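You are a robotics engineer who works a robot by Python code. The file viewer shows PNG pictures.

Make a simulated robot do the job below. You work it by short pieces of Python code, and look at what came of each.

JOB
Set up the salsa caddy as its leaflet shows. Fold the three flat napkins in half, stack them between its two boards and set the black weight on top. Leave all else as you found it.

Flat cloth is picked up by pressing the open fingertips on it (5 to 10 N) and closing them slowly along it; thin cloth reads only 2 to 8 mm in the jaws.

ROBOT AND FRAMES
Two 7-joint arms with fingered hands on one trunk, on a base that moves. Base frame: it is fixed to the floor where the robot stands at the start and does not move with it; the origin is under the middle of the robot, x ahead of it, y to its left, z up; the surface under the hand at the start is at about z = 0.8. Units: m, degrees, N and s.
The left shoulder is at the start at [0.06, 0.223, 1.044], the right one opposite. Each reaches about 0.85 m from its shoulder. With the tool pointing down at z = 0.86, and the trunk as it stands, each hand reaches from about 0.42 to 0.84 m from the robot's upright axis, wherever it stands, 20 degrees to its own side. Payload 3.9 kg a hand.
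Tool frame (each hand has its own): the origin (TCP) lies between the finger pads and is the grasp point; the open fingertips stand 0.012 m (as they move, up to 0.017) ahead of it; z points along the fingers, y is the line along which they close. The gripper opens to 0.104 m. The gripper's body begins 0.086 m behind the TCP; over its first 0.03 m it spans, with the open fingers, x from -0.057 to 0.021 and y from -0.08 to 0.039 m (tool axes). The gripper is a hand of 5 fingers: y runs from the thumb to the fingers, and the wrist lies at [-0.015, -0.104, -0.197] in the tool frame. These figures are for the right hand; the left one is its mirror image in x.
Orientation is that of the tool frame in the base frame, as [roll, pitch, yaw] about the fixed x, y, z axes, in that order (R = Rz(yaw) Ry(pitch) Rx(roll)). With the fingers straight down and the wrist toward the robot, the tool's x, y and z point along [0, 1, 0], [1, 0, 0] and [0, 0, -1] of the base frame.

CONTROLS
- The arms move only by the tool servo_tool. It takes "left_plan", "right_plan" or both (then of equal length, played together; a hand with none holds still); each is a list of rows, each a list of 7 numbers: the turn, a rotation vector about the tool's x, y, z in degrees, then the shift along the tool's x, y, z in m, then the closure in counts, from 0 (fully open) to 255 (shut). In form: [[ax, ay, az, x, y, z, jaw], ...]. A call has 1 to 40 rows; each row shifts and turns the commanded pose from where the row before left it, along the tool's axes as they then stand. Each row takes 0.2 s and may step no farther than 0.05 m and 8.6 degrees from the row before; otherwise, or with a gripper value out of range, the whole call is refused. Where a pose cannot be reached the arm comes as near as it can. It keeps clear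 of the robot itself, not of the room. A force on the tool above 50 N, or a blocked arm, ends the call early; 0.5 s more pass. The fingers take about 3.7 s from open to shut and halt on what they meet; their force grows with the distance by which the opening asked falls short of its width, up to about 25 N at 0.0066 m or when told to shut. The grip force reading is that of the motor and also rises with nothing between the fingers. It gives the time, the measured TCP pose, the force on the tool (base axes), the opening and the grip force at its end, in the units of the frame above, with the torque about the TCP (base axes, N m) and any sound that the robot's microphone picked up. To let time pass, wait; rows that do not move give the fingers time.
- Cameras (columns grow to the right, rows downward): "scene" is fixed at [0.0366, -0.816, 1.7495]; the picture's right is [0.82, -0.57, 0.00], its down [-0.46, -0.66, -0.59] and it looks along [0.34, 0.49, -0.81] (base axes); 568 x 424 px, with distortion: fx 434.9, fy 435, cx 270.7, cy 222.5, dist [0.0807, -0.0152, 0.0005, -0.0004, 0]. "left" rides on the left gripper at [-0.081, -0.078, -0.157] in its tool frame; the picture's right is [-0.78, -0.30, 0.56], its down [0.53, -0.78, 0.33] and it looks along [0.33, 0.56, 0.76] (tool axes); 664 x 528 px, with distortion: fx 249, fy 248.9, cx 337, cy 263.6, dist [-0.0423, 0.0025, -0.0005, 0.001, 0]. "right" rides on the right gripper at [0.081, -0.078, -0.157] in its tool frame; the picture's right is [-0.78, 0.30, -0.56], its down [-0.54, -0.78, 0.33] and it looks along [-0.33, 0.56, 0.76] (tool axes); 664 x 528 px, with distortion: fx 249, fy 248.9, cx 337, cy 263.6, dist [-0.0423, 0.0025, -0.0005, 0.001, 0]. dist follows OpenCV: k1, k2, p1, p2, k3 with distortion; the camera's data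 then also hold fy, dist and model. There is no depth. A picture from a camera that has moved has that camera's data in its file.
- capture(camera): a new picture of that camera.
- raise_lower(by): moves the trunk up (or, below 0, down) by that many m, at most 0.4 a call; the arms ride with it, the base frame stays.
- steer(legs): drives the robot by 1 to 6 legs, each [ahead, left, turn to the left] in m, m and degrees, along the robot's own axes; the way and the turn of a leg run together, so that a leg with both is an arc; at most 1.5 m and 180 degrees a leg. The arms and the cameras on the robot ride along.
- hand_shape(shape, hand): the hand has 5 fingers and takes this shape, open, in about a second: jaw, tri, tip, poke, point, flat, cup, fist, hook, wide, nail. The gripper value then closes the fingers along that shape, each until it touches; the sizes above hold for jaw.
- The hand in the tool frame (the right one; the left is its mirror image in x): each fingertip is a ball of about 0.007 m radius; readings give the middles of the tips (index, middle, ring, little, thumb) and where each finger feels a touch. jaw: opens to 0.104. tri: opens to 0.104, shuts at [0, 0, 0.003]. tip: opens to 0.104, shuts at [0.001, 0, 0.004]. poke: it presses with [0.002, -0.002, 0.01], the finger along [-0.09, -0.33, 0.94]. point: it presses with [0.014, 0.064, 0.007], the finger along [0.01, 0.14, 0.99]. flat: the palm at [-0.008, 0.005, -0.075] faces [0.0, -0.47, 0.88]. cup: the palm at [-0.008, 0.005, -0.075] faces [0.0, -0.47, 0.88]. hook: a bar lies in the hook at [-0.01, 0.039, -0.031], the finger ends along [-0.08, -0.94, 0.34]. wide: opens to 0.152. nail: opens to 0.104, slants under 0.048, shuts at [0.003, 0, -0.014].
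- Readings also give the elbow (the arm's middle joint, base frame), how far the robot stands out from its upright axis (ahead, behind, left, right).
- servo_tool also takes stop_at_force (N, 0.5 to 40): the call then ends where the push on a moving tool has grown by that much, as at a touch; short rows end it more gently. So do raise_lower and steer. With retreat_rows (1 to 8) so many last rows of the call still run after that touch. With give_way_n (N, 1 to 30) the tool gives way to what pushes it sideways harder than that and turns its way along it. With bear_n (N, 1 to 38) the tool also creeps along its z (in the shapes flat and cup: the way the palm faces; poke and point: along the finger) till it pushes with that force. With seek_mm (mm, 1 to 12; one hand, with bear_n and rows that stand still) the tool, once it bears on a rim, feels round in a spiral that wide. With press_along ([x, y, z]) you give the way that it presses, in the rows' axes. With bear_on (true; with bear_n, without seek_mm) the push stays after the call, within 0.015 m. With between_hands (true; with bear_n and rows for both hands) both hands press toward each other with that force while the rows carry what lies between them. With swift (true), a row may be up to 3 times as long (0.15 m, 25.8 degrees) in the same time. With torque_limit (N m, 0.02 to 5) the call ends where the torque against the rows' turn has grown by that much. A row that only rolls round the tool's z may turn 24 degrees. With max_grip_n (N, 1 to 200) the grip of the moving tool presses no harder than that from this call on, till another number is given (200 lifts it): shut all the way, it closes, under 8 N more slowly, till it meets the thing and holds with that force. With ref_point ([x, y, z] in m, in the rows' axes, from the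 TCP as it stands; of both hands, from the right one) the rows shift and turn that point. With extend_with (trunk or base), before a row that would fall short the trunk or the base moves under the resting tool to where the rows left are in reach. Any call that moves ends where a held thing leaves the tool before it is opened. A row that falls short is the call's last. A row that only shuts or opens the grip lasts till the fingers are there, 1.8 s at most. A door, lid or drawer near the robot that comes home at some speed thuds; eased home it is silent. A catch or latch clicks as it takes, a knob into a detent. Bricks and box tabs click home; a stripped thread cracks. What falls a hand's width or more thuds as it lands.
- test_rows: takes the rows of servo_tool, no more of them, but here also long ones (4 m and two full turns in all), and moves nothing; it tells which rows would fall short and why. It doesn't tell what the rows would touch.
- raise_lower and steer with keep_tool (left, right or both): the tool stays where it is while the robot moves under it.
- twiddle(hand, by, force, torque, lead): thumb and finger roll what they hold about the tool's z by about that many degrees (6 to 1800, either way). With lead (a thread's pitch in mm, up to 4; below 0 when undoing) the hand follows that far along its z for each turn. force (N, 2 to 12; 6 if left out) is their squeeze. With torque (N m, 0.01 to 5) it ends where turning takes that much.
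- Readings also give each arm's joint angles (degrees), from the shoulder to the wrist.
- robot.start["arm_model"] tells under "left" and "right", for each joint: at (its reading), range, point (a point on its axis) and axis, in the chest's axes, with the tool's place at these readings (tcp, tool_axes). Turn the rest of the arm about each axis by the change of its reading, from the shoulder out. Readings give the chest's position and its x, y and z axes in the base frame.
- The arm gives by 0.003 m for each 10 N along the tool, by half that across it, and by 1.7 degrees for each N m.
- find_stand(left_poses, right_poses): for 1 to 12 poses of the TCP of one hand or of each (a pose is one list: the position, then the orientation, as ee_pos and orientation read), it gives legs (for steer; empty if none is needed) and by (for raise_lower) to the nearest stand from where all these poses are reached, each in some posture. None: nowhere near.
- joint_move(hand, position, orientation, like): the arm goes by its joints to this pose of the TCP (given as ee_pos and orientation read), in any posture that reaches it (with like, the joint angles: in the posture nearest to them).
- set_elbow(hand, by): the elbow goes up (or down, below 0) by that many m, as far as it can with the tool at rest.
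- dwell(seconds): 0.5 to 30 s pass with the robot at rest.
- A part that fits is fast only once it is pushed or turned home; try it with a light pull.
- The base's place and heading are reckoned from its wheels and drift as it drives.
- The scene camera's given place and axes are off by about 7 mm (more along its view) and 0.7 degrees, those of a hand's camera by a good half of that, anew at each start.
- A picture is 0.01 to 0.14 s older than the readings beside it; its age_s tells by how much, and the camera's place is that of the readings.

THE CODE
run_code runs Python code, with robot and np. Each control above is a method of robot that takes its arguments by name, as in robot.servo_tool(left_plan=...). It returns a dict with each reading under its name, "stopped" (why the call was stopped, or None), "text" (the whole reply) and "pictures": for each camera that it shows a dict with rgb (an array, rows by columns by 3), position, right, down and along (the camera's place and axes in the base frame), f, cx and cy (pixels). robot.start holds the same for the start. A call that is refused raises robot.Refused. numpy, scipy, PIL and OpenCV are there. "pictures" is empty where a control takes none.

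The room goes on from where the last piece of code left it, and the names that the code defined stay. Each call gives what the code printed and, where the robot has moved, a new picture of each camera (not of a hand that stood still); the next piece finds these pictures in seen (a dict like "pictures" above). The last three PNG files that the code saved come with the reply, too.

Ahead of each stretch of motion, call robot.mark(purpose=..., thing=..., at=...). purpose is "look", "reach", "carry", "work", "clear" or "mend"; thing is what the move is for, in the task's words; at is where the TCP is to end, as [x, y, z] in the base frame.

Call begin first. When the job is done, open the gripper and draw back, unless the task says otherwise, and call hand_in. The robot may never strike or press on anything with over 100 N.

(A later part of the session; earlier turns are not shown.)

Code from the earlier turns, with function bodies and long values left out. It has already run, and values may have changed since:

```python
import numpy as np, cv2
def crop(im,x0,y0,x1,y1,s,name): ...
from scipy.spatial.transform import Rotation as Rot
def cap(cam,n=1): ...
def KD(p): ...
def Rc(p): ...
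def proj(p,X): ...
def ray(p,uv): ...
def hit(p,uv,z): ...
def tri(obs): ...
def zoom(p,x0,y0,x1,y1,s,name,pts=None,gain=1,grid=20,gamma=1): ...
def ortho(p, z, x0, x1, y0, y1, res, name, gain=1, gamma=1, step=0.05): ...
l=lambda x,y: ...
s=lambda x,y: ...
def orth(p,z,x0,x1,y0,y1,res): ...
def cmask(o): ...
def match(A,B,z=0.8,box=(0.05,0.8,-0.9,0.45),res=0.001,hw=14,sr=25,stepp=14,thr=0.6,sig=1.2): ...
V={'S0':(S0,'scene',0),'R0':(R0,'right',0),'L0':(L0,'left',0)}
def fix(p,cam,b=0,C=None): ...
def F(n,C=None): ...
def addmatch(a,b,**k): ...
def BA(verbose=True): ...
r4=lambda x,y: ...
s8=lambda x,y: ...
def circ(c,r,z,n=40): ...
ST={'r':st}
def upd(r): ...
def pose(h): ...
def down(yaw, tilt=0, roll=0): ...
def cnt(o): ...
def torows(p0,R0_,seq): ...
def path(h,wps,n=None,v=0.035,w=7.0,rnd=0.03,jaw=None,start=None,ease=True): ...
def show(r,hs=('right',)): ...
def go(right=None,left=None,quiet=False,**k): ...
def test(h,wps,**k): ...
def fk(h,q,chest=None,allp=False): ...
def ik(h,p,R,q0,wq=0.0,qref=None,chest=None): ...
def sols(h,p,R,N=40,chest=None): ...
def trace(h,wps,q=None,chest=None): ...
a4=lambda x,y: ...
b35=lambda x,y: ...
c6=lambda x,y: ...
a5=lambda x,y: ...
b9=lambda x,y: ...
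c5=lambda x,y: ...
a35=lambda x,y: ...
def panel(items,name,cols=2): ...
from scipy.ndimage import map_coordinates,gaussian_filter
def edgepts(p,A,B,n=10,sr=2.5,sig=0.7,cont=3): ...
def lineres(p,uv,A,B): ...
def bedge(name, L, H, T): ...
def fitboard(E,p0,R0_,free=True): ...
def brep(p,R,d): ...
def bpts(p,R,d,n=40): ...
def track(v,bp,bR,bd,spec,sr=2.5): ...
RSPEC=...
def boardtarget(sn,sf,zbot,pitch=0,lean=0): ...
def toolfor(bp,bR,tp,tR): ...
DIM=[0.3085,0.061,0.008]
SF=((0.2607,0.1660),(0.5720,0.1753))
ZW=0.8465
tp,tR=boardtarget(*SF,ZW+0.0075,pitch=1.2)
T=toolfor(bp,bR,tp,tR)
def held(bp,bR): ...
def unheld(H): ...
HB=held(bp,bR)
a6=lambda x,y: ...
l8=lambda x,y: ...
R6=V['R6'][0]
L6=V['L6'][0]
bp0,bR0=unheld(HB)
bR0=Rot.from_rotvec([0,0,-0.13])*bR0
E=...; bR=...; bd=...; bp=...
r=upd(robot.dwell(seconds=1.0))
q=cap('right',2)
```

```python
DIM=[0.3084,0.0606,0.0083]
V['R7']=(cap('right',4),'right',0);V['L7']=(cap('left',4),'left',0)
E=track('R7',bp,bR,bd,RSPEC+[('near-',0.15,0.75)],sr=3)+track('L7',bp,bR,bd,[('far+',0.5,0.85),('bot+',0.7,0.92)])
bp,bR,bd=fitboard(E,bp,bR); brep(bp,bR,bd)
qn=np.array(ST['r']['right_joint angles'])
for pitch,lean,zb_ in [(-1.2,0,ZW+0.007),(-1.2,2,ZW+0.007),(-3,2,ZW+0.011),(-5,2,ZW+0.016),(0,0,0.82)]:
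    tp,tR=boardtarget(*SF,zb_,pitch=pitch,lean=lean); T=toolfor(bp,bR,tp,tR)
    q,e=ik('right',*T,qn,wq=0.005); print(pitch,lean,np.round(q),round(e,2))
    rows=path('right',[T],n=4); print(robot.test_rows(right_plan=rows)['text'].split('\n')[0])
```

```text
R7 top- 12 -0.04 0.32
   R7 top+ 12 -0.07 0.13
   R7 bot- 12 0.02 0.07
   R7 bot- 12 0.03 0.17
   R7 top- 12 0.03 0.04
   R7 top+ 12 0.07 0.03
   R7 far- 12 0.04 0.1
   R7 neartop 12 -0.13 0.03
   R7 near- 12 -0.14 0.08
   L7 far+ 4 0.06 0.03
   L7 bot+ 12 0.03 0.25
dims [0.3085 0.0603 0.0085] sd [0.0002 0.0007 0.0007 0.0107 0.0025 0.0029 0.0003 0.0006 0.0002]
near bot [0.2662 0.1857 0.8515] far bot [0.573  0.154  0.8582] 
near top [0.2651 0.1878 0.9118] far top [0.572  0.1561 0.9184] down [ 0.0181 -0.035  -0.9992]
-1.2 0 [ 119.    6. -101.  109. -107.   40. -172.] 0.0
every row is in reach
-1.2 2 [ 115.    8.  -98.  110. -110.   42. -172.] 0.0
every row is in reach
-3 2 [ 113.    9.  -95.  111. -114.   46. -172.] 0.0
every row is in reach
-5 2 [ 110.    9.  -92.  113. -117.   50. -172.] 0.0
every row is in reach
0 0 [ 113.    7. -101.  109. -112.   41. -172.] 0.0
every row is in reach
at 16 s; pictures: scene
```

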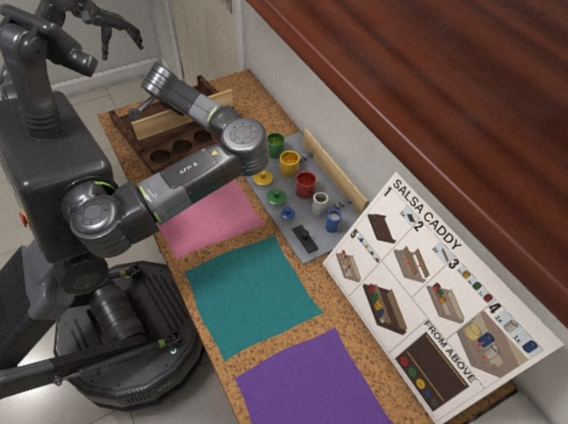

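```python
def measure(tag,HB,lspec,near='near-',sr=3,its=2):
    V['R'+tag]=(cap('right',4),'right',0);V['L'+tag]=(cap('left',4),'left',0)
    bp,bR=unheld(HB); bd=np.array(DIM)
    import io,contextlib
    for it in range(its):
        E=track('R'+tag,bp,bR,bd,RSPEC+[(near,0.15,0.75)],sr=sr)+track('L'+tag,bp,bR,bd,lspec,sr=sr)
        if it<its-1:
            with contextlib.redirect_stdout(io.StringIO()): bp,bR,bd=fitboard(E,bp,bR,free=False)
        else: bp,bR,bd=fitboard(E,bp,bR,free=False)
    brep(bp,bR,bd); return bp,bR,bd
HB=held(bp,bR)
tp,tR=boardtarget(*SF,ZW+0.0085,pitch=-2,lean=1); brep(tp,tR,bd); T=toolfor(bp,bR,tp,tR)
robot.mark(purpose='carry',thing='first board',at=T[0].tolist())
r=go(right=path('right',[T],n=5)); print(r['right_fingertips'],T[0],T[1].as_euler('xyz',degrees=True))
bp,bR,bd=measure('8',HB,[('far+',0.4,0.85),('bot+',0.7,0.92)])
zoom(F('R8'),100,110,280,240,6,'a.png',pts=bpts(bp,bR,bd),gamma=0.6,grid=10)
zoom(F('L8'),500,0,620,100,8,'b.png',pts=bpts(bp,bR,bd),gamma=0.6,grid=10)
```

```text
near bot [0.2622 0.1661 0.8499] far bot [0.5704 0.1752 0.8607] 
near top [0.2602 0.165  0.9102] far top [0.5684 0.174  0.9209] down [ 0.0344  0.0185 -0.9992]
t 17.7 stopped None
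right [0.4001, 0.1704, 0.9018] [178.8, 27.5, -170.4] F [0.2, -0.3, -0.7] T [0.03, 0.07, 0.03] open 0.0019 grip 20.2 
  q [115.8, 8.1, -97.1, 110.6, -109.6, 43.5, -172.5] elb [0.376, -0.25, 1.13]
  | right_touch: [[0.0063, 0.0023, 0.0036], [-0.0104, -0.0002, 0.0029], [-0.0261, -0.0036, -0.0018], -, [-0.0009, -0.0056, 0.0035]]
  | right joints allow a turn about the tool's z of: [120.0, 0.0]
[[0.005, 0.0081, 0.004], [-0.0108, 0.005, 0.003], [-0.0267, 0.0012, -0.0007], [-0.0419, 0.0033, -0.0122], [0.0001, -0.0112, 0.0026]] [0.4004 0.1705 0.9015] [ 178.71     27.8811 -170.4718]
   R8 top- 7 -0.69 1.62
   R8 top+ 7 0.63 1.43
   R8 bot- 6 -0.23 1.57
   R8 bot- 11 -0.65 1.53
   R8 top- 12 -0.12 0.61
   R8 far- 6 0.07 0.86
   R8 near- 12 -0.07 0.96
   L8 far+ 5 -0.28 0.64
   L8 bot+ 2 0.12 0.47
dims [0.3084 0.0606 0.0083] sd [0.0003 0.0014 0.0013 0.0127 0.0071 0.0077 0.     0.     0.    ]
near bot [0.2617 0.1641 0.8493] far bot [0.5698 0.1737 0.8581] 
near top [0.2599 0.1666 0.9098] far top [0.568  0.1761 0.9187] down [ 0.0299 -0.0406 -0.9987]
at 18 s; pictures: scene, right, a.png, b.png
```

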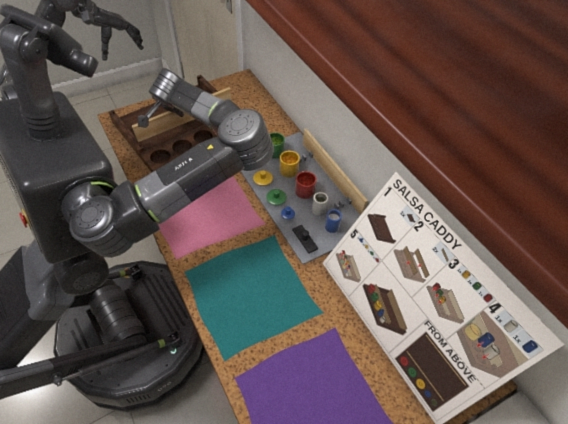

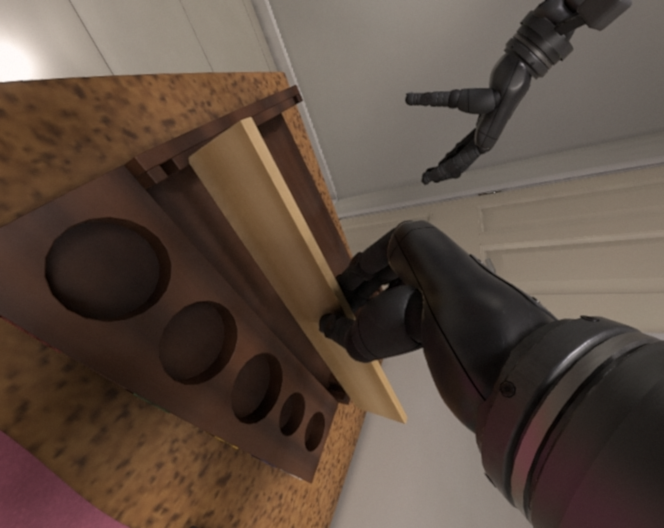

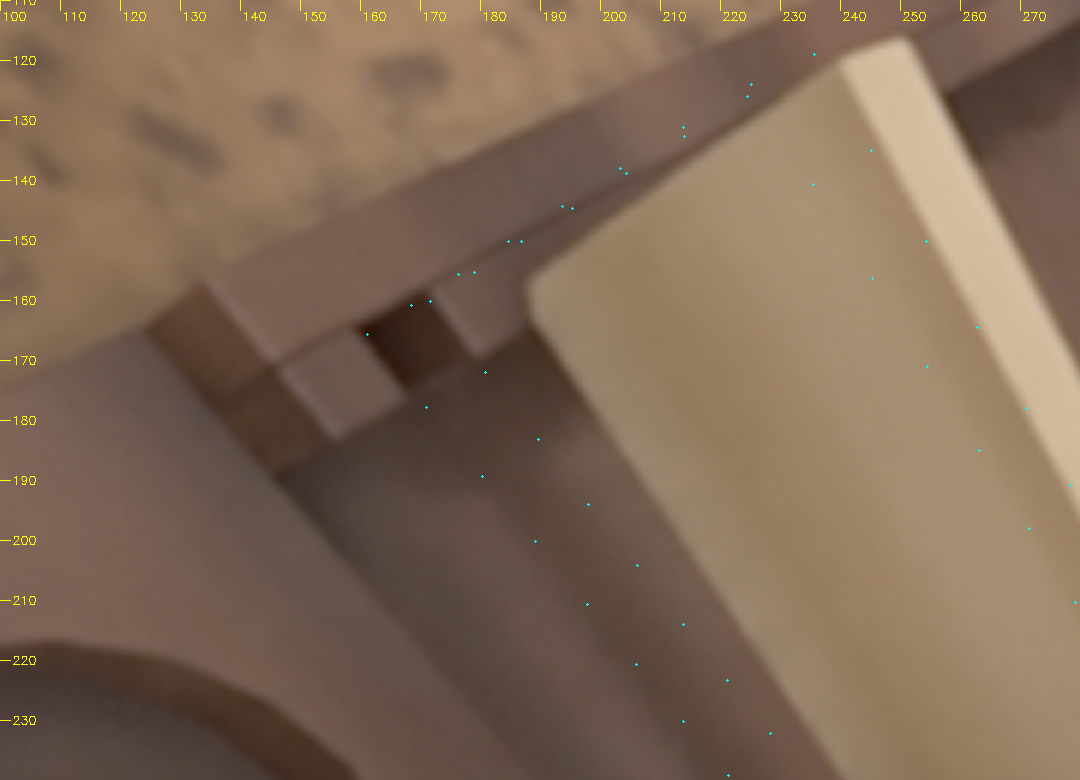

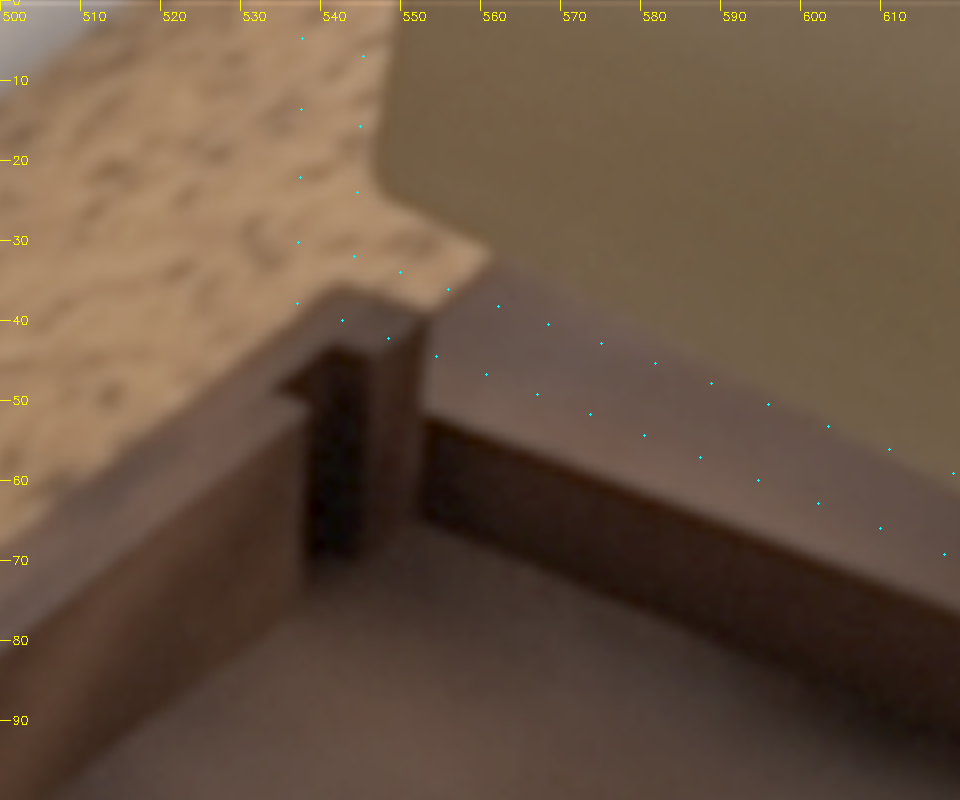

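```python
import io,contextlib
def gradimg(q):
    im=np.stack([gaussian_filter(q['rgb'][...,c].astype(float)**0.6*9,1.2) for c in range(3)],0)
    return np.sqrt((np.array(np.gradient(im,axis=(1,2)))**2).sum((0,1)))
def coarse(v,bp,bR,yr=10,pr=4):
    q=F(v); G=np.minimum(gradimg(q),12); p,Rt=pose('right'); best=(-1,)
    loc=np.concatenate([np.array(A)+np.linspace(u0,u1,12)[:,None]*(np.array(B)-A) for (A,B),u0,u1 in[(bedge(n,*DIM),a,b) for n,a,b in RSPEC+[('near-',0.1,0.9)]]])
    for dy in np.arange(-yr,yr+.1,0.5):
        for dp in np.arange(-pr,pr+.1,0.5):
            for dl in(-6,-3,0,3,6):
                D=bR*Rot.from_rotvec(np.radians([dl,dp,dy]))*bR.inv(); b2=p+D.apply(bp-p); R2=D*bR
                uv=proj(q,b2+R2.apply(loc)); sc=map_coordinates(G,[uv[:,1],uv[:,0]],order=1).mean()
                if sc>best[0]: best=(sc,b2,R2,(dl,dp,dy))
    print('coarse',round(best[0],1),best[3]); return best[1],best[2]
def measure(tag,HB,lspec,near='near-',new=True,rs=None):
    if new: V['R'+tag]=(cap('right',4),'right',0);V['L'+tag]=(cap('left',4),'left',0)
    bp,bR=coarse('R'+tag,*unheld(HB)); bd=np.array(DIM); rs=rs or RSPEC
    for it,sr in enumerate((4,3,2.5,2)):
        E=track('R'+tag,bp,bR,bd,rs+[(near,0.15,0.75)],sr=sr)+track('L'+tag,bp,bR,bd,lspec,sr=sr+2*(it<2))
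        with contextlib.redirect_stdout(io.StringIO() if it<3 else sys.stdout): bp,bR,bd=fitboard(E,bp,bR,free=False)
    brep(bp,bR,bd); return bp,bR,bd
import sys
bp,bR,bd=measure('8',HB,[('far+',0.55,0.85),('bot+',0.75,0.92)],new=False)
zoom(F('R8'),120,100,420,430,3.2,'a.png',pts=bpts(bp,bR,bd),gamma=0.6)
zoom(F('L8'),500,0,620,100,8,'b.png',pts=bpts(bp,bR,bd),gamma=0.6,grid=10)
panel([('R8',ZW,(0.24,0.28,0.145,0.195),0.0001),('R4',ZW,(0.24,0.28,0.145,0.195),0.0001),('L8',ZW,(0.55,0.59,0.15,0.2),0.0001),('R0',ZW,(0.55,0.59,0.15,0.2),0.0001)],'c.png')
```

```text
coarse 9.6 (-3, np.float64(-2.0), np.float64(6.0))
   R8 top- 12 0.08 0.19
   R8 top+ 12 -0.13 0.1
   R8 bot- 12 0.02 0.06
   R8 bot- 12 0.09 0.12
   R8 top- 12 -0.01 0.04
   R8 top+ 12 -0.06 0.03
   R8 far- 12 -0.14 0.05
   R8 neartop 12 -0.11 0.02
   R8 near- 12 -0.08 0.06
   L8 far+ 4 0.08 0.05
   L8 bot+ 11 -0.16 0.23
dims [0.3084 0.0606 0.0083] sd [0.0001 0.0005 0.0004 0.0042 0.0025 0.0029 0.     0.     0.    ]
near bot [0.264  0.1815 0.8501] far bot [0.5715 0.1628 0.8639] 
near top [0.261  0.1766 0.9104] far top [0.5685 0.1579 0.9243] down [ 0.0496  0.0799 -0.9956]
at 18 s; pictures: a.png, b.png, c.png
```

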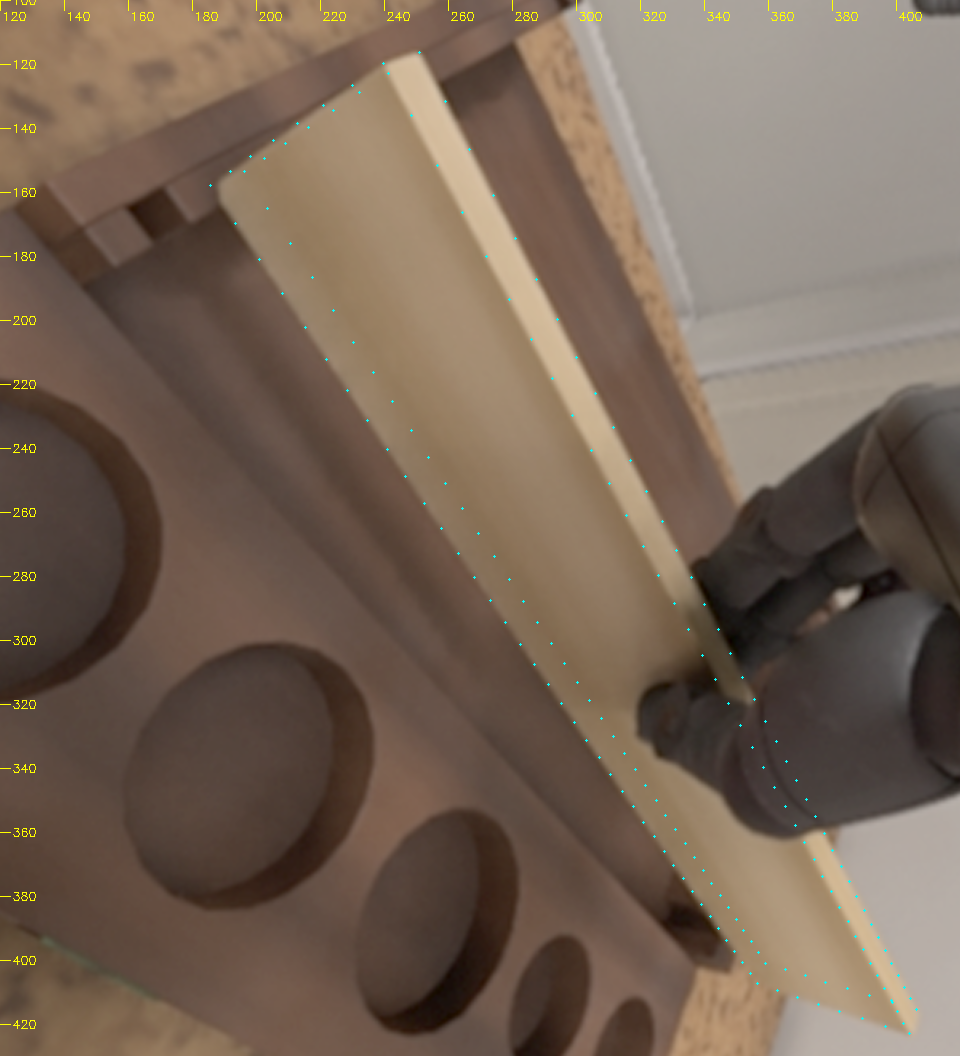

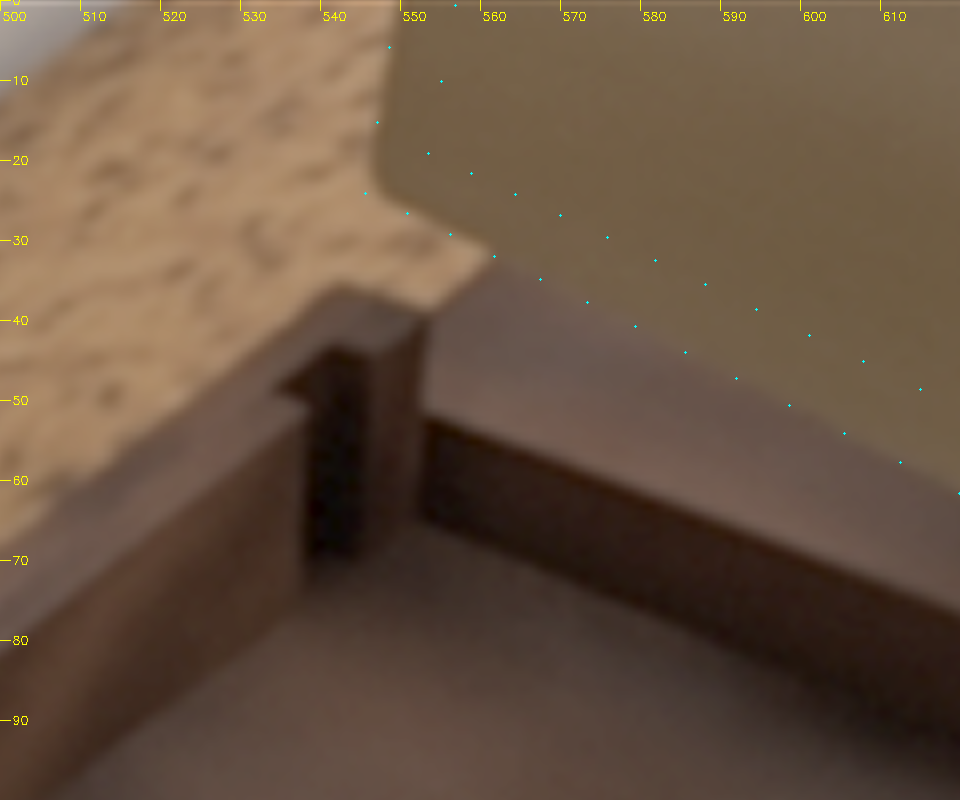

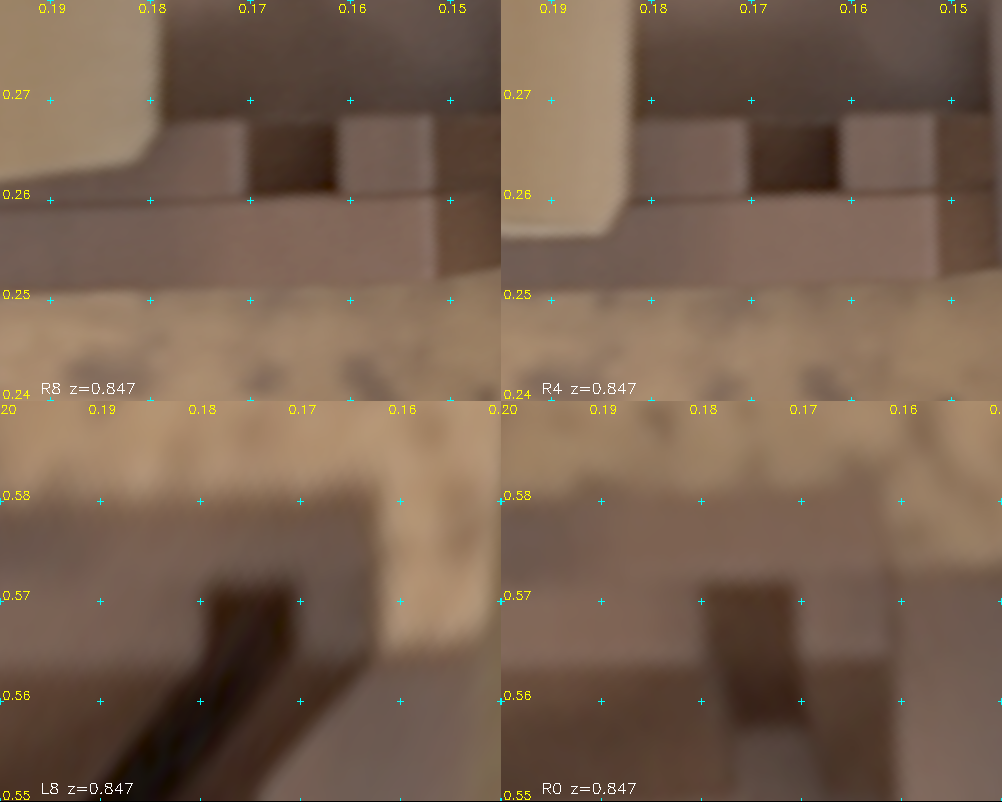

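```python
HB=held(bp,bR); p,Rt=pose('right')
T=(p+[-0.0015,-0.0160,0.0],Rt)
robot.mark(purpose='work',thing='first board',at=T[0].tolist())
r=go(right=path('right',[T],n=4)); print(r['right_fingertips'])
bp,bR,bd=measure('9',HB,[('far+',0.7,0.9),('bot+',0.75,0.92)])
zoom(F('R9'),120,100,280,230,6,'a.png',pts=bpts(bp,bR,bd),gamma=0.6,grid=10)
panel([('R9',ZW,(0.24,0.28,0.145,0.195),0.0001)],'c.png',cols=1)
```

```text
t 19.2 stopped None
right [0.3989, 0.154, 0.9014] [178.8, 27.5, -170.4] F [0.5, 0.1, -0.7] T [-0.01, 0.07, 0.04] open 0.0006 grip 20.6 
  q [115.9, 11.0, -97.2, 113.3, -109.8, 43.5, -172.5] elb [0.374, -0.266, 1.129]
  | right_touch: [[0.0094, 0.001, 0.0033], [-0.0107, 0.0, 0.0041], [-0.0272, -0.0013, 0.0], -, [0.0, -0.0079, 0.0033]]
  | right joints allow a turn about the tool's z of: [130.0, 0.0]
[[0.01, 0.0038, 0.0042], [-0.0118, 0.0051, 0.0042], [-0.0278, 0.0042, 0.0], [-0.0419, 0.0033, -0.0122], [-0.0011, -0.0128, 0.0026]]
coarse 5.5 (-6, np.float64(4.0), np.float64(-10.0))
   R9 top- 6 -0.18 0.98
   R9 top+ 5 -0.56 1.34
   R9 bot- 7 0.39 1.04
   R9 bot- 11 -0.37 0.74
   R9 top- 5 -0.02 0.56
   R9 top+ 11 0.46 0.66
   R9 far- 10 -0.23 0.52
   R9 neartop 12 -0.19 0.63
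   R9 near- 12 -0.11 0.25
   L9 far+ 3 1.07 0.04
   L9 bot+ 11 -0.0 0.59
dims [0.3084 0.0606 0.0083] sd [0.0001 0.0005 0.0005 0.0051 0.0041 0.0033 0.     0.     0.    ]
near bot [0.26   0.1436 0.8578] far bot [0.5656 0.1849 0.8542] 
near top [0.2623 0.1319 0.9172] far top [0.5679 0.1731 0.9136] down [-0.0378  0.1937 -0.9803]
at 19 s; pictures: scene, right, a.png, c.png
```

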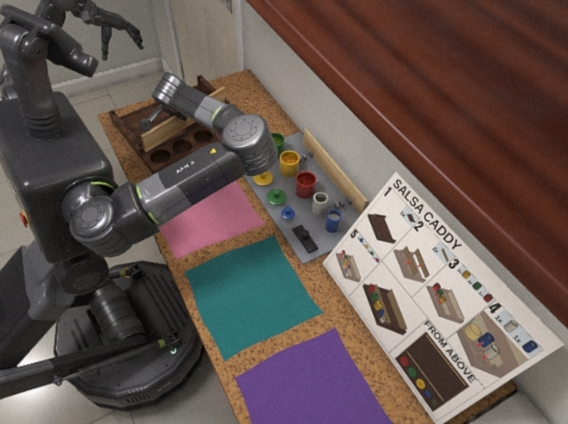

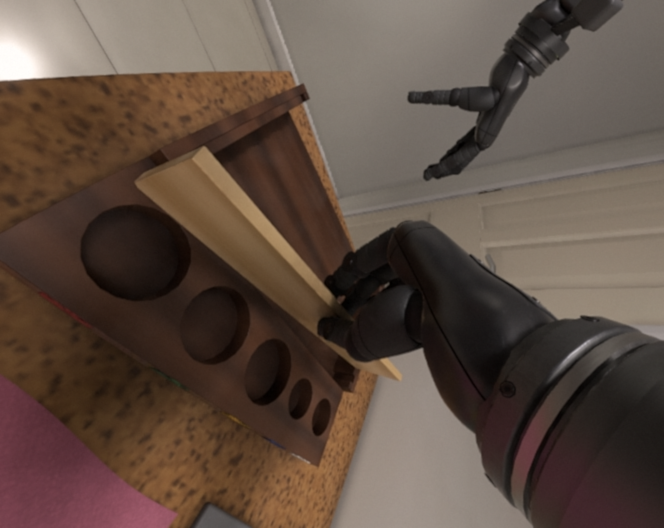

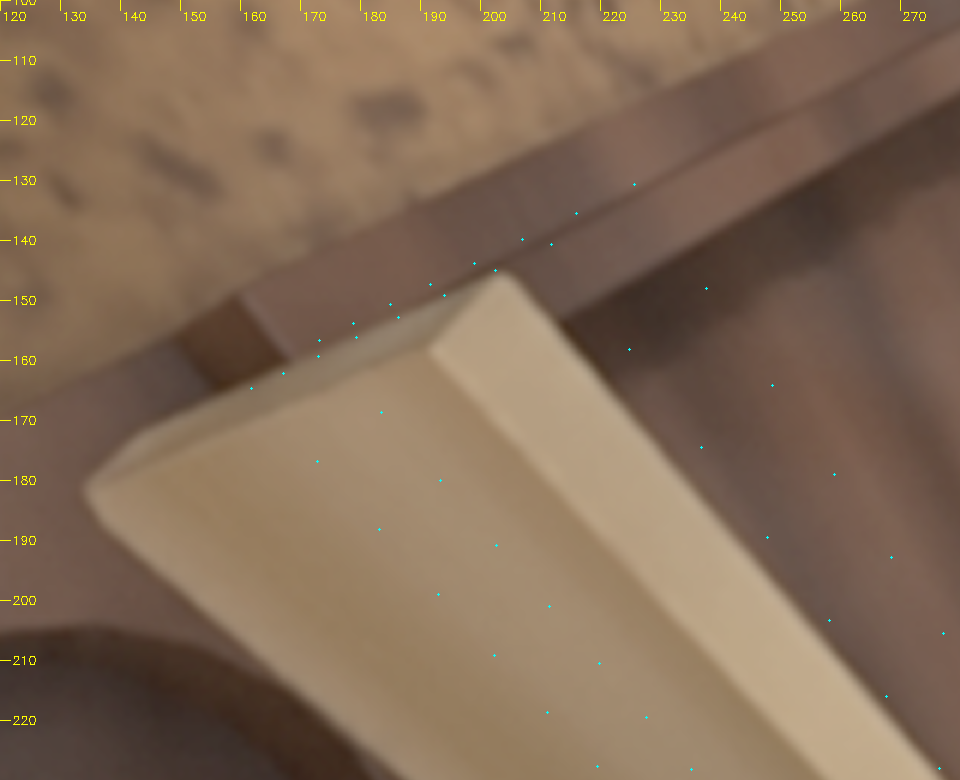

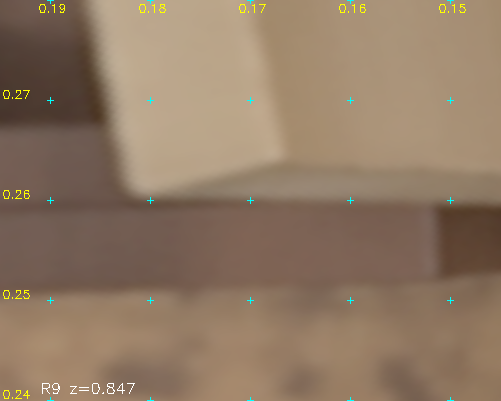

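```python
a6=lambda x,y:(120+x/6,100+y/6)
R9=V['R9'][0]
E=[('R9','top-',edgepts(R9,a6(460,378),a6(840,765))),('R9','top+',edgepts(R9,a6(530,295),a6(925,765))),('R9','bot-',edgepts(R9,a6(125,540),a6(400,770))),('R9','near-',edgepts(R9,a6(130,470),a6(410,357),sr=1.5)),('R9','neartop',edgepts(R9,a6(440,333),a6(490,282),n=4,sr=2)),
('R9','far-',edgepts(R9,(380,373.5),(398,379),sr=3))]
bp,bR,bd=fitboard(E,bp,bR,free=False); brep(bp,bR,bd)
for it in range(3):
    E=track('R9',bp,bR,bd,RSPEC+[('near+',0.15,0.75)],sr=3)+track('L9',bp,bR,bd,[('far+',0.3,0.85),('bot+',0.7,0.92)],sr=5)
    with contextlib.redirect_stdout(io.StringIO() if it<2 else sys.stdout): bp,bR,bd=fitboard(E,bp,bR,free=False)
brep(bp,bR,bd)
p,Rt=pose('right')
print('tips in board frame',bR.inv().apply(p+Rt.apply(ST['r']['right_fingertips'])-bp))
zoom(F('R9'),120,100,420,430,3.2,'a.png',pts=bpts(bp,bR,bd),gamma=0.6)
zoom(F('L9'),480,0,664,140,5,'b.png',pts=bpts(bp,bR,bd),gamma=0.6,grid=10)
print(ST['r']['text'])
```

```text
R9 top- 7 0.02 0.07
   R9 top+ 10 -0.02 0.04
   R9 bot- 10 -0.01 0.22
   R9 near- 10 -0.03 0.17
   R9 neartop 4 -0.28 0.65
   R9 far- 9 0.39 1.04
dims [0.3084 0.0606 0.0083] sd [0.0001 0.0005 0.001  0.0045 0.0042 0.0021 0.     0.     0.    ]
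near bot [0.2612 0.1233 0.8572] far bot [0.5617 0.1925 0.8496] 
near top [0.264  0.1179 0.9175] far top [0.5644 0.1871 0.9099] down [-0.0458  0.0892 -0.995 ]
   R9 top- 12 -0.11 0.42
   R9 top+ 12 -0.09 0.18
   R9 bot- 12 0.12 0.12
   R9 bot- 10 -0.5 1.01
   R9 top- 12 0.02 0.01
   R9 top+ 12 0.03 0.21
   R9 far- 12 -0.15 0.78
   R9 neartop 12 -0.18 0.66
   R9 near+ 12 0.12 0.24
   L9 far+ 12 0.58 0.72
   L9 bot+ 12 -0.03 0.17
dims [0.3084 0.0606 0.0083] sd [0.0001 0.0003 0.0003 0.0028 0.0029 0.0018 0.     0.     0.    ]
near bot [0.2611 0.1238 0.8566] far bot [0.5616 0.1926 0.8489] 
near top [0.2639 0.1185 0.9169] far top [0.5644 0.1873 0.9092] down [-0.0457  0.0879 -0.9951]
tips in board frame [[ 0.0208  0.0068  0.0212]
 [ 0.0017  0.008   0.0107]
 [-0.0102  0.0074 -0.0008]
 [-0.0166  0.0075 -0.0184]
 [ 0.0127 -0.0097  0.0131]]
clock: 19.2
left_ee_pos: [0.3747, 0.4738, 0.9357]
left_orientation: [-179.7, 0.1, 89.9]
left_contact_force: [-0.4, -0.2, -0.5]
left_torque: [0.02, -0.09, 0.02]
left_opening: 0.1035
left_grip_force: 0.1
left_shape: jaw
left_fingertips: [[-0.0059, 0.0572, 0.0027], [0.0109, 0.0594, 0.0036], [0.0282, 0.0599, 0.0006], [0.0426, 0.0568, -0.0185], [0.0005, -0.0594, 0.002]]
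left_joint angles: [6.0, 64.6, 46.0, 120.3, 74.6, -101.2, 11.0]
left_elbow: [0.065, 0.525, 0.915]
right_ee_pos: [0.3989, 0.154, 0.9014]
right_orientation: [178.8, 27.5, -170.4]
right_contact_force: [0.5, 0.1, -0.7]
right_torque: [-0.01, 0.07, 0.04]
right_opening: 0.0006
right_grip_force: 20.6
right_shape: jaw
right_fingertips: [[0.01, 0.0038, 0.0042], [-0.0118, 0.0051, 0.0042], [-0.0278, 0.0042, 0.0], [-0.0419, 0.0033, -0.0122], [-0.0011, -0.0128, 0.0026]]
right_touch: [[0.0094, 0.001, 0.0033], [-0.0107, 0.0, 0.0041], [-0.0272, -0.0013, 0.0], -, [0.0, -0.0079, 0.0033]]
right_joint angles: [115.9, 11.0, -97.2, 113.3, -109.8, 43.5, -172.5]
right_elbow: [0.374, -0.266, 1.129]
right joints allow a turn about the tool's z of: [130.0, 0.0]
trunk travel left (down, up): [-0.169, 0.222]
robot x, y, heading: [0.0043, 0.0013, -0.1]
stands out: [0.45, 0.43, 0.59, 0.32]
chest position: [0.0222, 0.0024, 1.0499]
chest axes: [[0.9842, -0.0004, -0.1772], [0.0, 1.0, -0.0023], [0.1772, 0.0023, 0.9842]]
at 19 s; pictures: a.png, b.png
```

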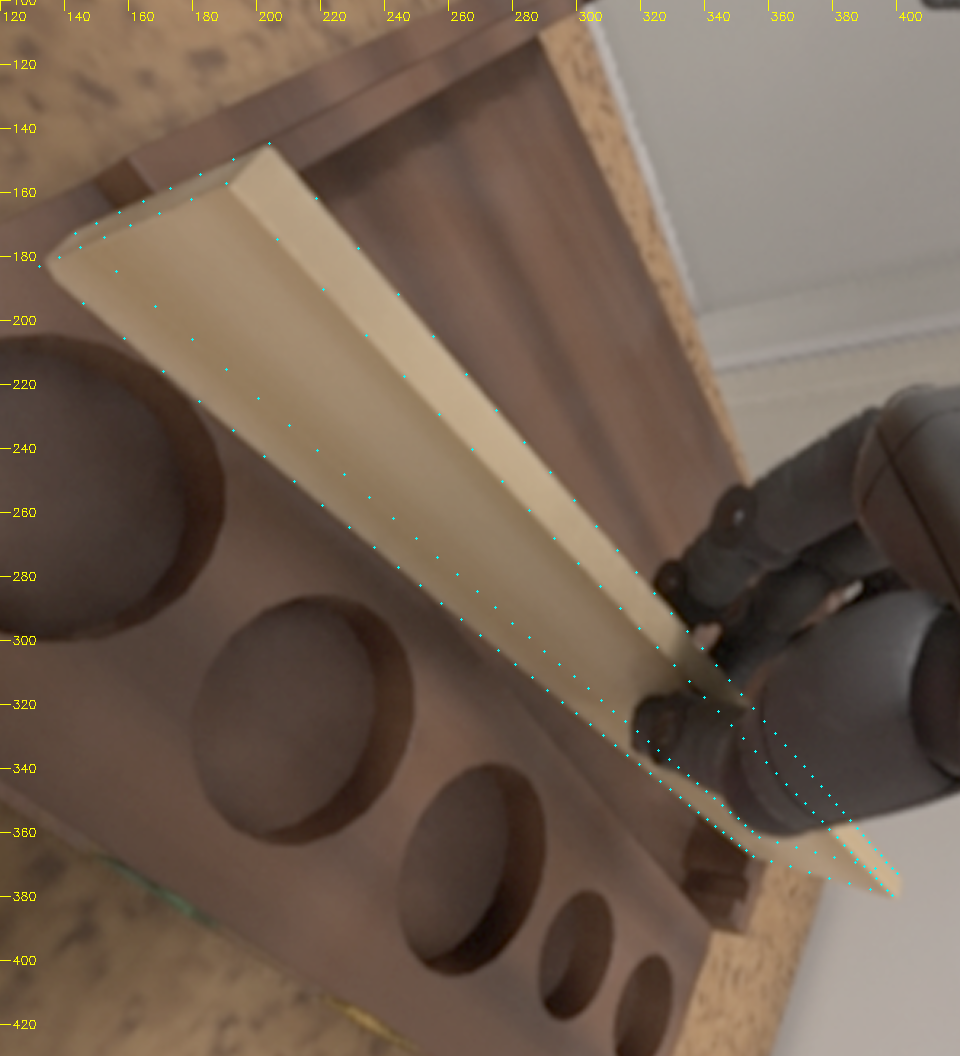

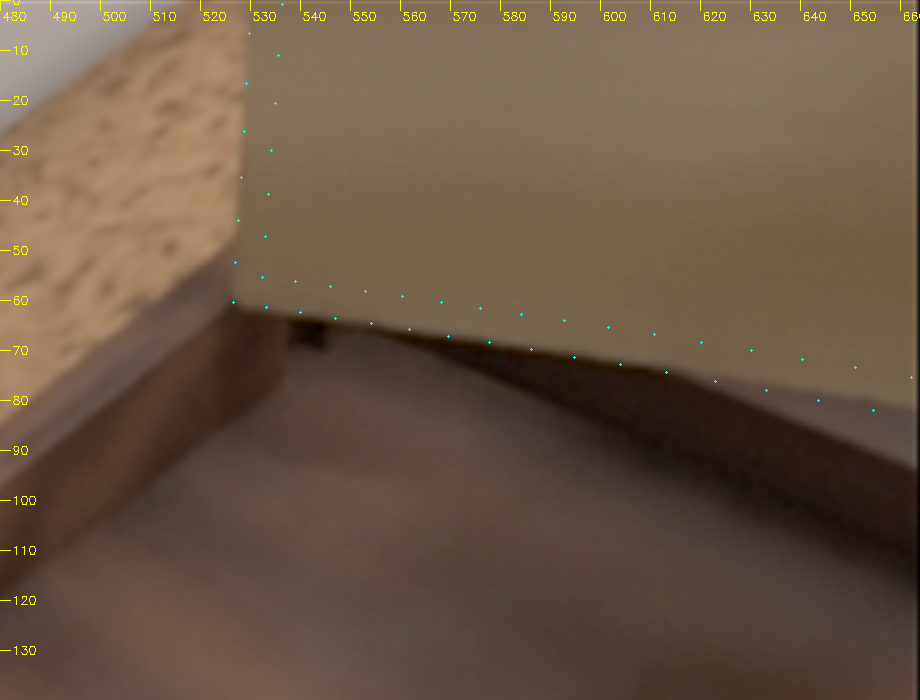

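```python
HB=held(bp,bR)
robot.mark(purpose='mend',thing='first board',at=pose('right')[0].tolist())
r=go(right=[[0,0,0,0,0,0,255]]*3,max_grip_n=8); print(r['right_fingertips'])
bp,bR,bd=measure('10',HB,[('far+',0.5,0.85),('bot+',0.75,0.92)],near='near+')
zoom(F('R10'),120,100,420,430,3.2,'a.png',pts=bpts(bp,bR,bd),gamma=0.6)
```

```text
t 20.3 stopped None
right [0.3989, 0.1539, 0.9013] [178.8, 27.4, -170.4] F [0.5, -0.2, -0.8] T [0.01, 0.09, 0.04] open 0.004 grip 7.8 
  q [115.9, 11.0, -97.2, 113.3, -109.8, 43.5, -172.5] elb [0.374, -0.266, 1.129]
  | right_touch: [[0.0058, 0.0005, 0.0032], [-0.0097, 0.0001, 0.0035], [-0.0259, -0.0022, -0.002], -, [-0.002, -0.0072, 0.0027]]
  | right joints allow a turn about the tool's z of: [130.0, 0.0]
[[0.0059, 0.0058, 0.0025], [-0.0118, 0.0051, 0.0042], [-0.0267, 0.0039, -0.0019], [-0.0419, 0.0033, -0.0122], [-0.0014, -0.0134, 0.0037]]
coarse 8.3 (0, np.float64(2.0), np.float64(6.5))
   R10 top- 10 -0.87 1.15
   R10 top+ 10 -0.41 1.15
   R10 bot- 12 0.33 0.3
   R10 bot- 12 -0.5 0.14
   R10 top- 4 0.69 0.08
   R10 top+ 12 0.44 0.31
   R10 far- 5 -0.28 0.59
   R10 neartop 12 -0.34 0.14
   R10 near+ 2 -1.32 0.21
   L10 far+ 5 0.81 0.29
   L10 bot+ 8 0.2 0.61
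dims [0.3084 0.0606 0.0083] sd [0.0001 0.0008 0.0007 0.0076 0.006  0.0043 0.     0.     0.    ]
near bot [0.2577 0.1409 0.8587] far bot [0.5639 0.1738 0.8414] 
near top [0.2615 0.1377 0.9191] far top [0.5676 0.1706 0.9018] down [-0.0621  0.0533 -0.9967]
at 20 s; pictures: scene, right, a.png
```

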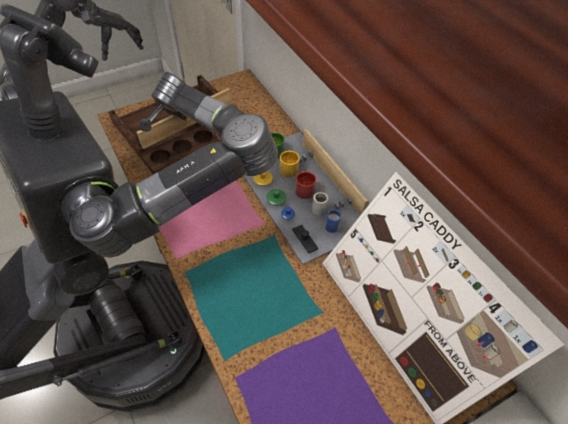

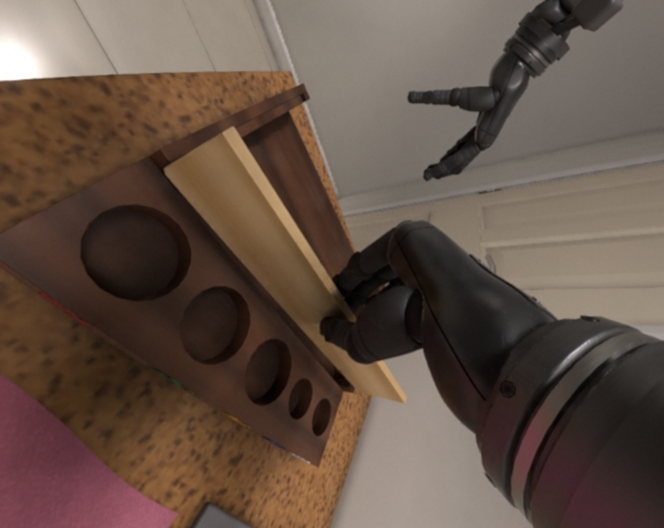

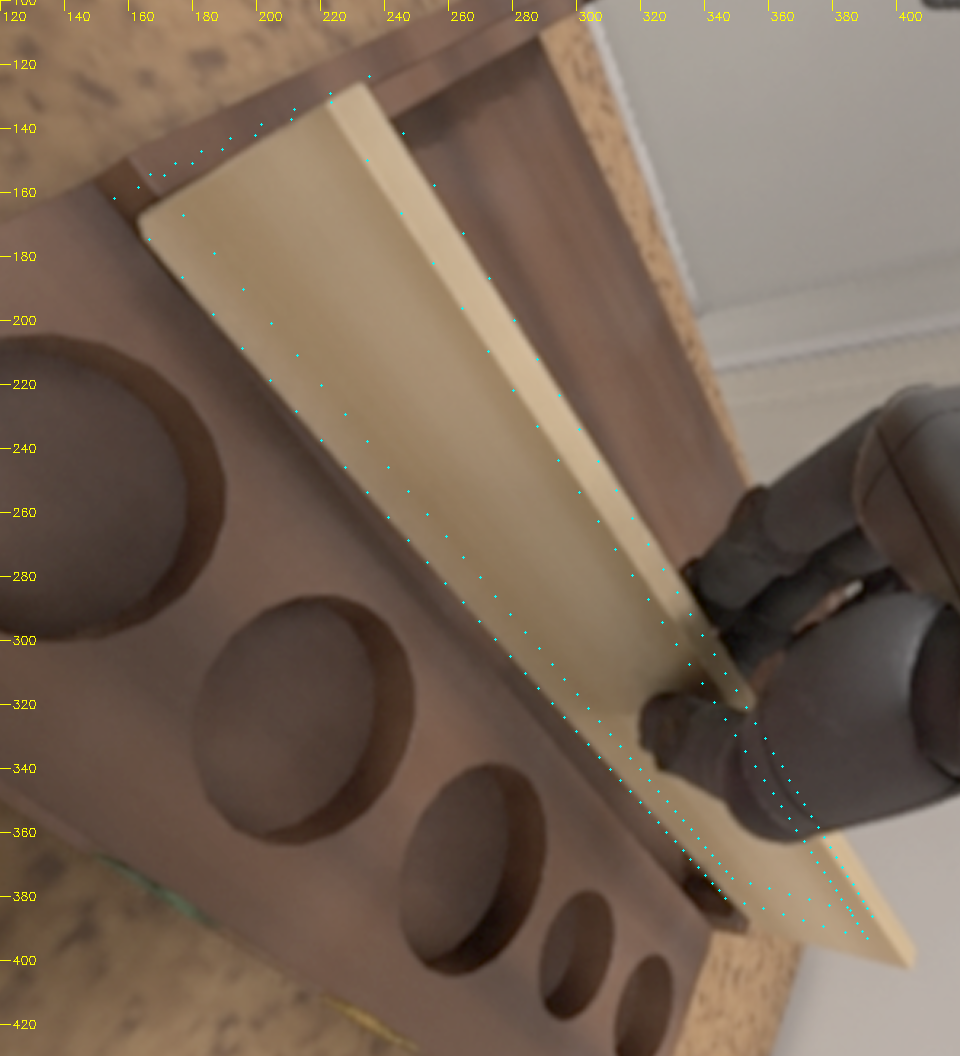

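```python
from scipy.optimize import minimize
def gradxy(q,s):
    im=np.stack([gaussian_filter(q['rgb'][...,c].astype(float)**0.6*9,s) for c in range(3)],0).mean(0)
    gy,gx=np.gradient(im); return gx*s,gy*s
def coarse(v,bp,bR,yr=12,pr=5,spec=None):
    q=F(v); p,Rt=pose('right'); segs=[(bedge(n,*DIM),a,b) for n,a,b in (spec or RSPEC)+[('near-',0.1,0.9)]]
    loc=np.concatenate([np.array(A)+np.linspace(u0,u1,10)[:,None]*(np.array(B)-A) for (A,B),u0,u1 in segs])
    dirs=np.concatenate([np.tile((np.array(B)-A)/np.linalg.norm(np.array(B)-A),(10,1)) for (A,B),u0,u1 in segs])
    def ps(x):
        D=bR*Rot.from_rotvec(np.radians(x[:3]))*bR.inv(); return p+D.apply(bp-p)+x[3:]*1e-3,D*bR
    def sc(x,G):
        b2,R2=ps(x); uv=proj(q,b2+R2.apply(loc)); d=proj(q,b2+R2.apply(loc+dirs*1e-3))-uv; d/=np.linalg.norm(d,axis=1,keepdims=True)
        g=np.abs(map_coordinates(G[0],uv.T[::-1],order=1)*d[:,1]-map_coordinates(G[1],uv.T[::-1],order=1)*d[:,0]); return -np.sqrt(np.minimum(g,15)).mean()+0.002*(x[3:]**2).sum()
    G3=gradxy(q,3);G1=gradxy(q,1.2)
    c=[np.array([dl,dp,dy,0,0,0.]) for dy in np.arange(-yr,yr+.1,1) for dp in np.arange(-pr,pr+.1,1) for dl in(-8,-4,0,4,8)]
    s_=np.array([sc(x,G3) for x in c]); outs=[]
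    for i in np.argsort(s_)[:8]:
        x=c[i]
        for G in(G3,G1): o=minimize(sc,x,args=(G,),method='Nelder-Mead',options=dict(initial_simplex=np.r_[[x],x+np.diag([2,.6,.6,1,1,1])],maxfev=400)); x=o.x
        outs.append((o.fun,x))
    f,x=min(outs,key=lambda o:o[0]); print('coarse',round(f,2),np.round(x,1)); return ps(x)
def measure(tag,HB,lspec,near='near-',new=True,rs=None,sspec=None):
    if new: V['R'+tag]=(cap('right',4),'right',0);V['L'+tag]=(cap('left',4),'left',0)
    rs=rs or RSPEC; bp,bR=coarse('R'+tag,*unheld(HB),spec=rs); bd=np.array(DIM)
    for it,sr in enumerate((3,2.5,2,2)):
        near='near+' if (bR.inv().apply(F('R'+tag)['position']-bp))[0]>DIM[0]/2 else 'near-'
        E=track('R'+tag,bp,bR,bd,rs+[(near,0.15,0.75)],sr=sr)+(track('L'+tag,bp,bR,bd,lspec,sr=sr+2*(it<3)) if it else [])
        with contextlib.redirect_stdout(io.StringIO() if it<3 else sys.stdout): bp,bR,bd=fitboard(E,bp,bR,free=False)
    brep(bp,bR,bd); return bp,bR,bd
bp,bR,bd=measure('10',HB,[('far+',0.65,0.88),('bot+',0.75,0.92)],new=False)
zoom(F('R10'),120,100,420,430,3.2,'a.png',pts=bpts(bp,bR,bd),gamma=0.6)
zoom(F('L10'),480,0,664,140,5,'b.png',pts=bpts(bp,bR,bd),gamma=0.6,grid=10)
```

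```text
coarse -3.3 [ 4.2 -3.7  9.3  1.5  2.9  0.7]
   R10 top- 12 0.05 0.11
   R10 top+ 12 -0.09 0.17
   R10 bot- 12 -0.01 0.05
   R10 bot- 12 0.04 0.12
   R10 top- 12 0.0 0.02
   R10 top+ 12 -0.0 0.05
   R10 far- 12 0.01 0.04
   R10 neartop 12 0.01 0.01
   R10 near- 12 -0.0 0.12
   L10 far+ 12 -0.05 0.04
   L10 bot+ 12 -0.04 0.23
dims [0.3084 0.0606 0.0083] sd [0.0001 0.0004 0.0004 0.0039 0.0028 0.0024 0.     0.     0.    ]
near bot [0.2619 0.1434 0.8537] far bot [0.5695 0.1651 0.8586] 
near top [0.2611 0.1413 0.9142] far top [0.5687 0.163  0.9191] down [ 0.0135  0.0347 -0.9993]
at 20 s; pictures: a.png, b.png
```

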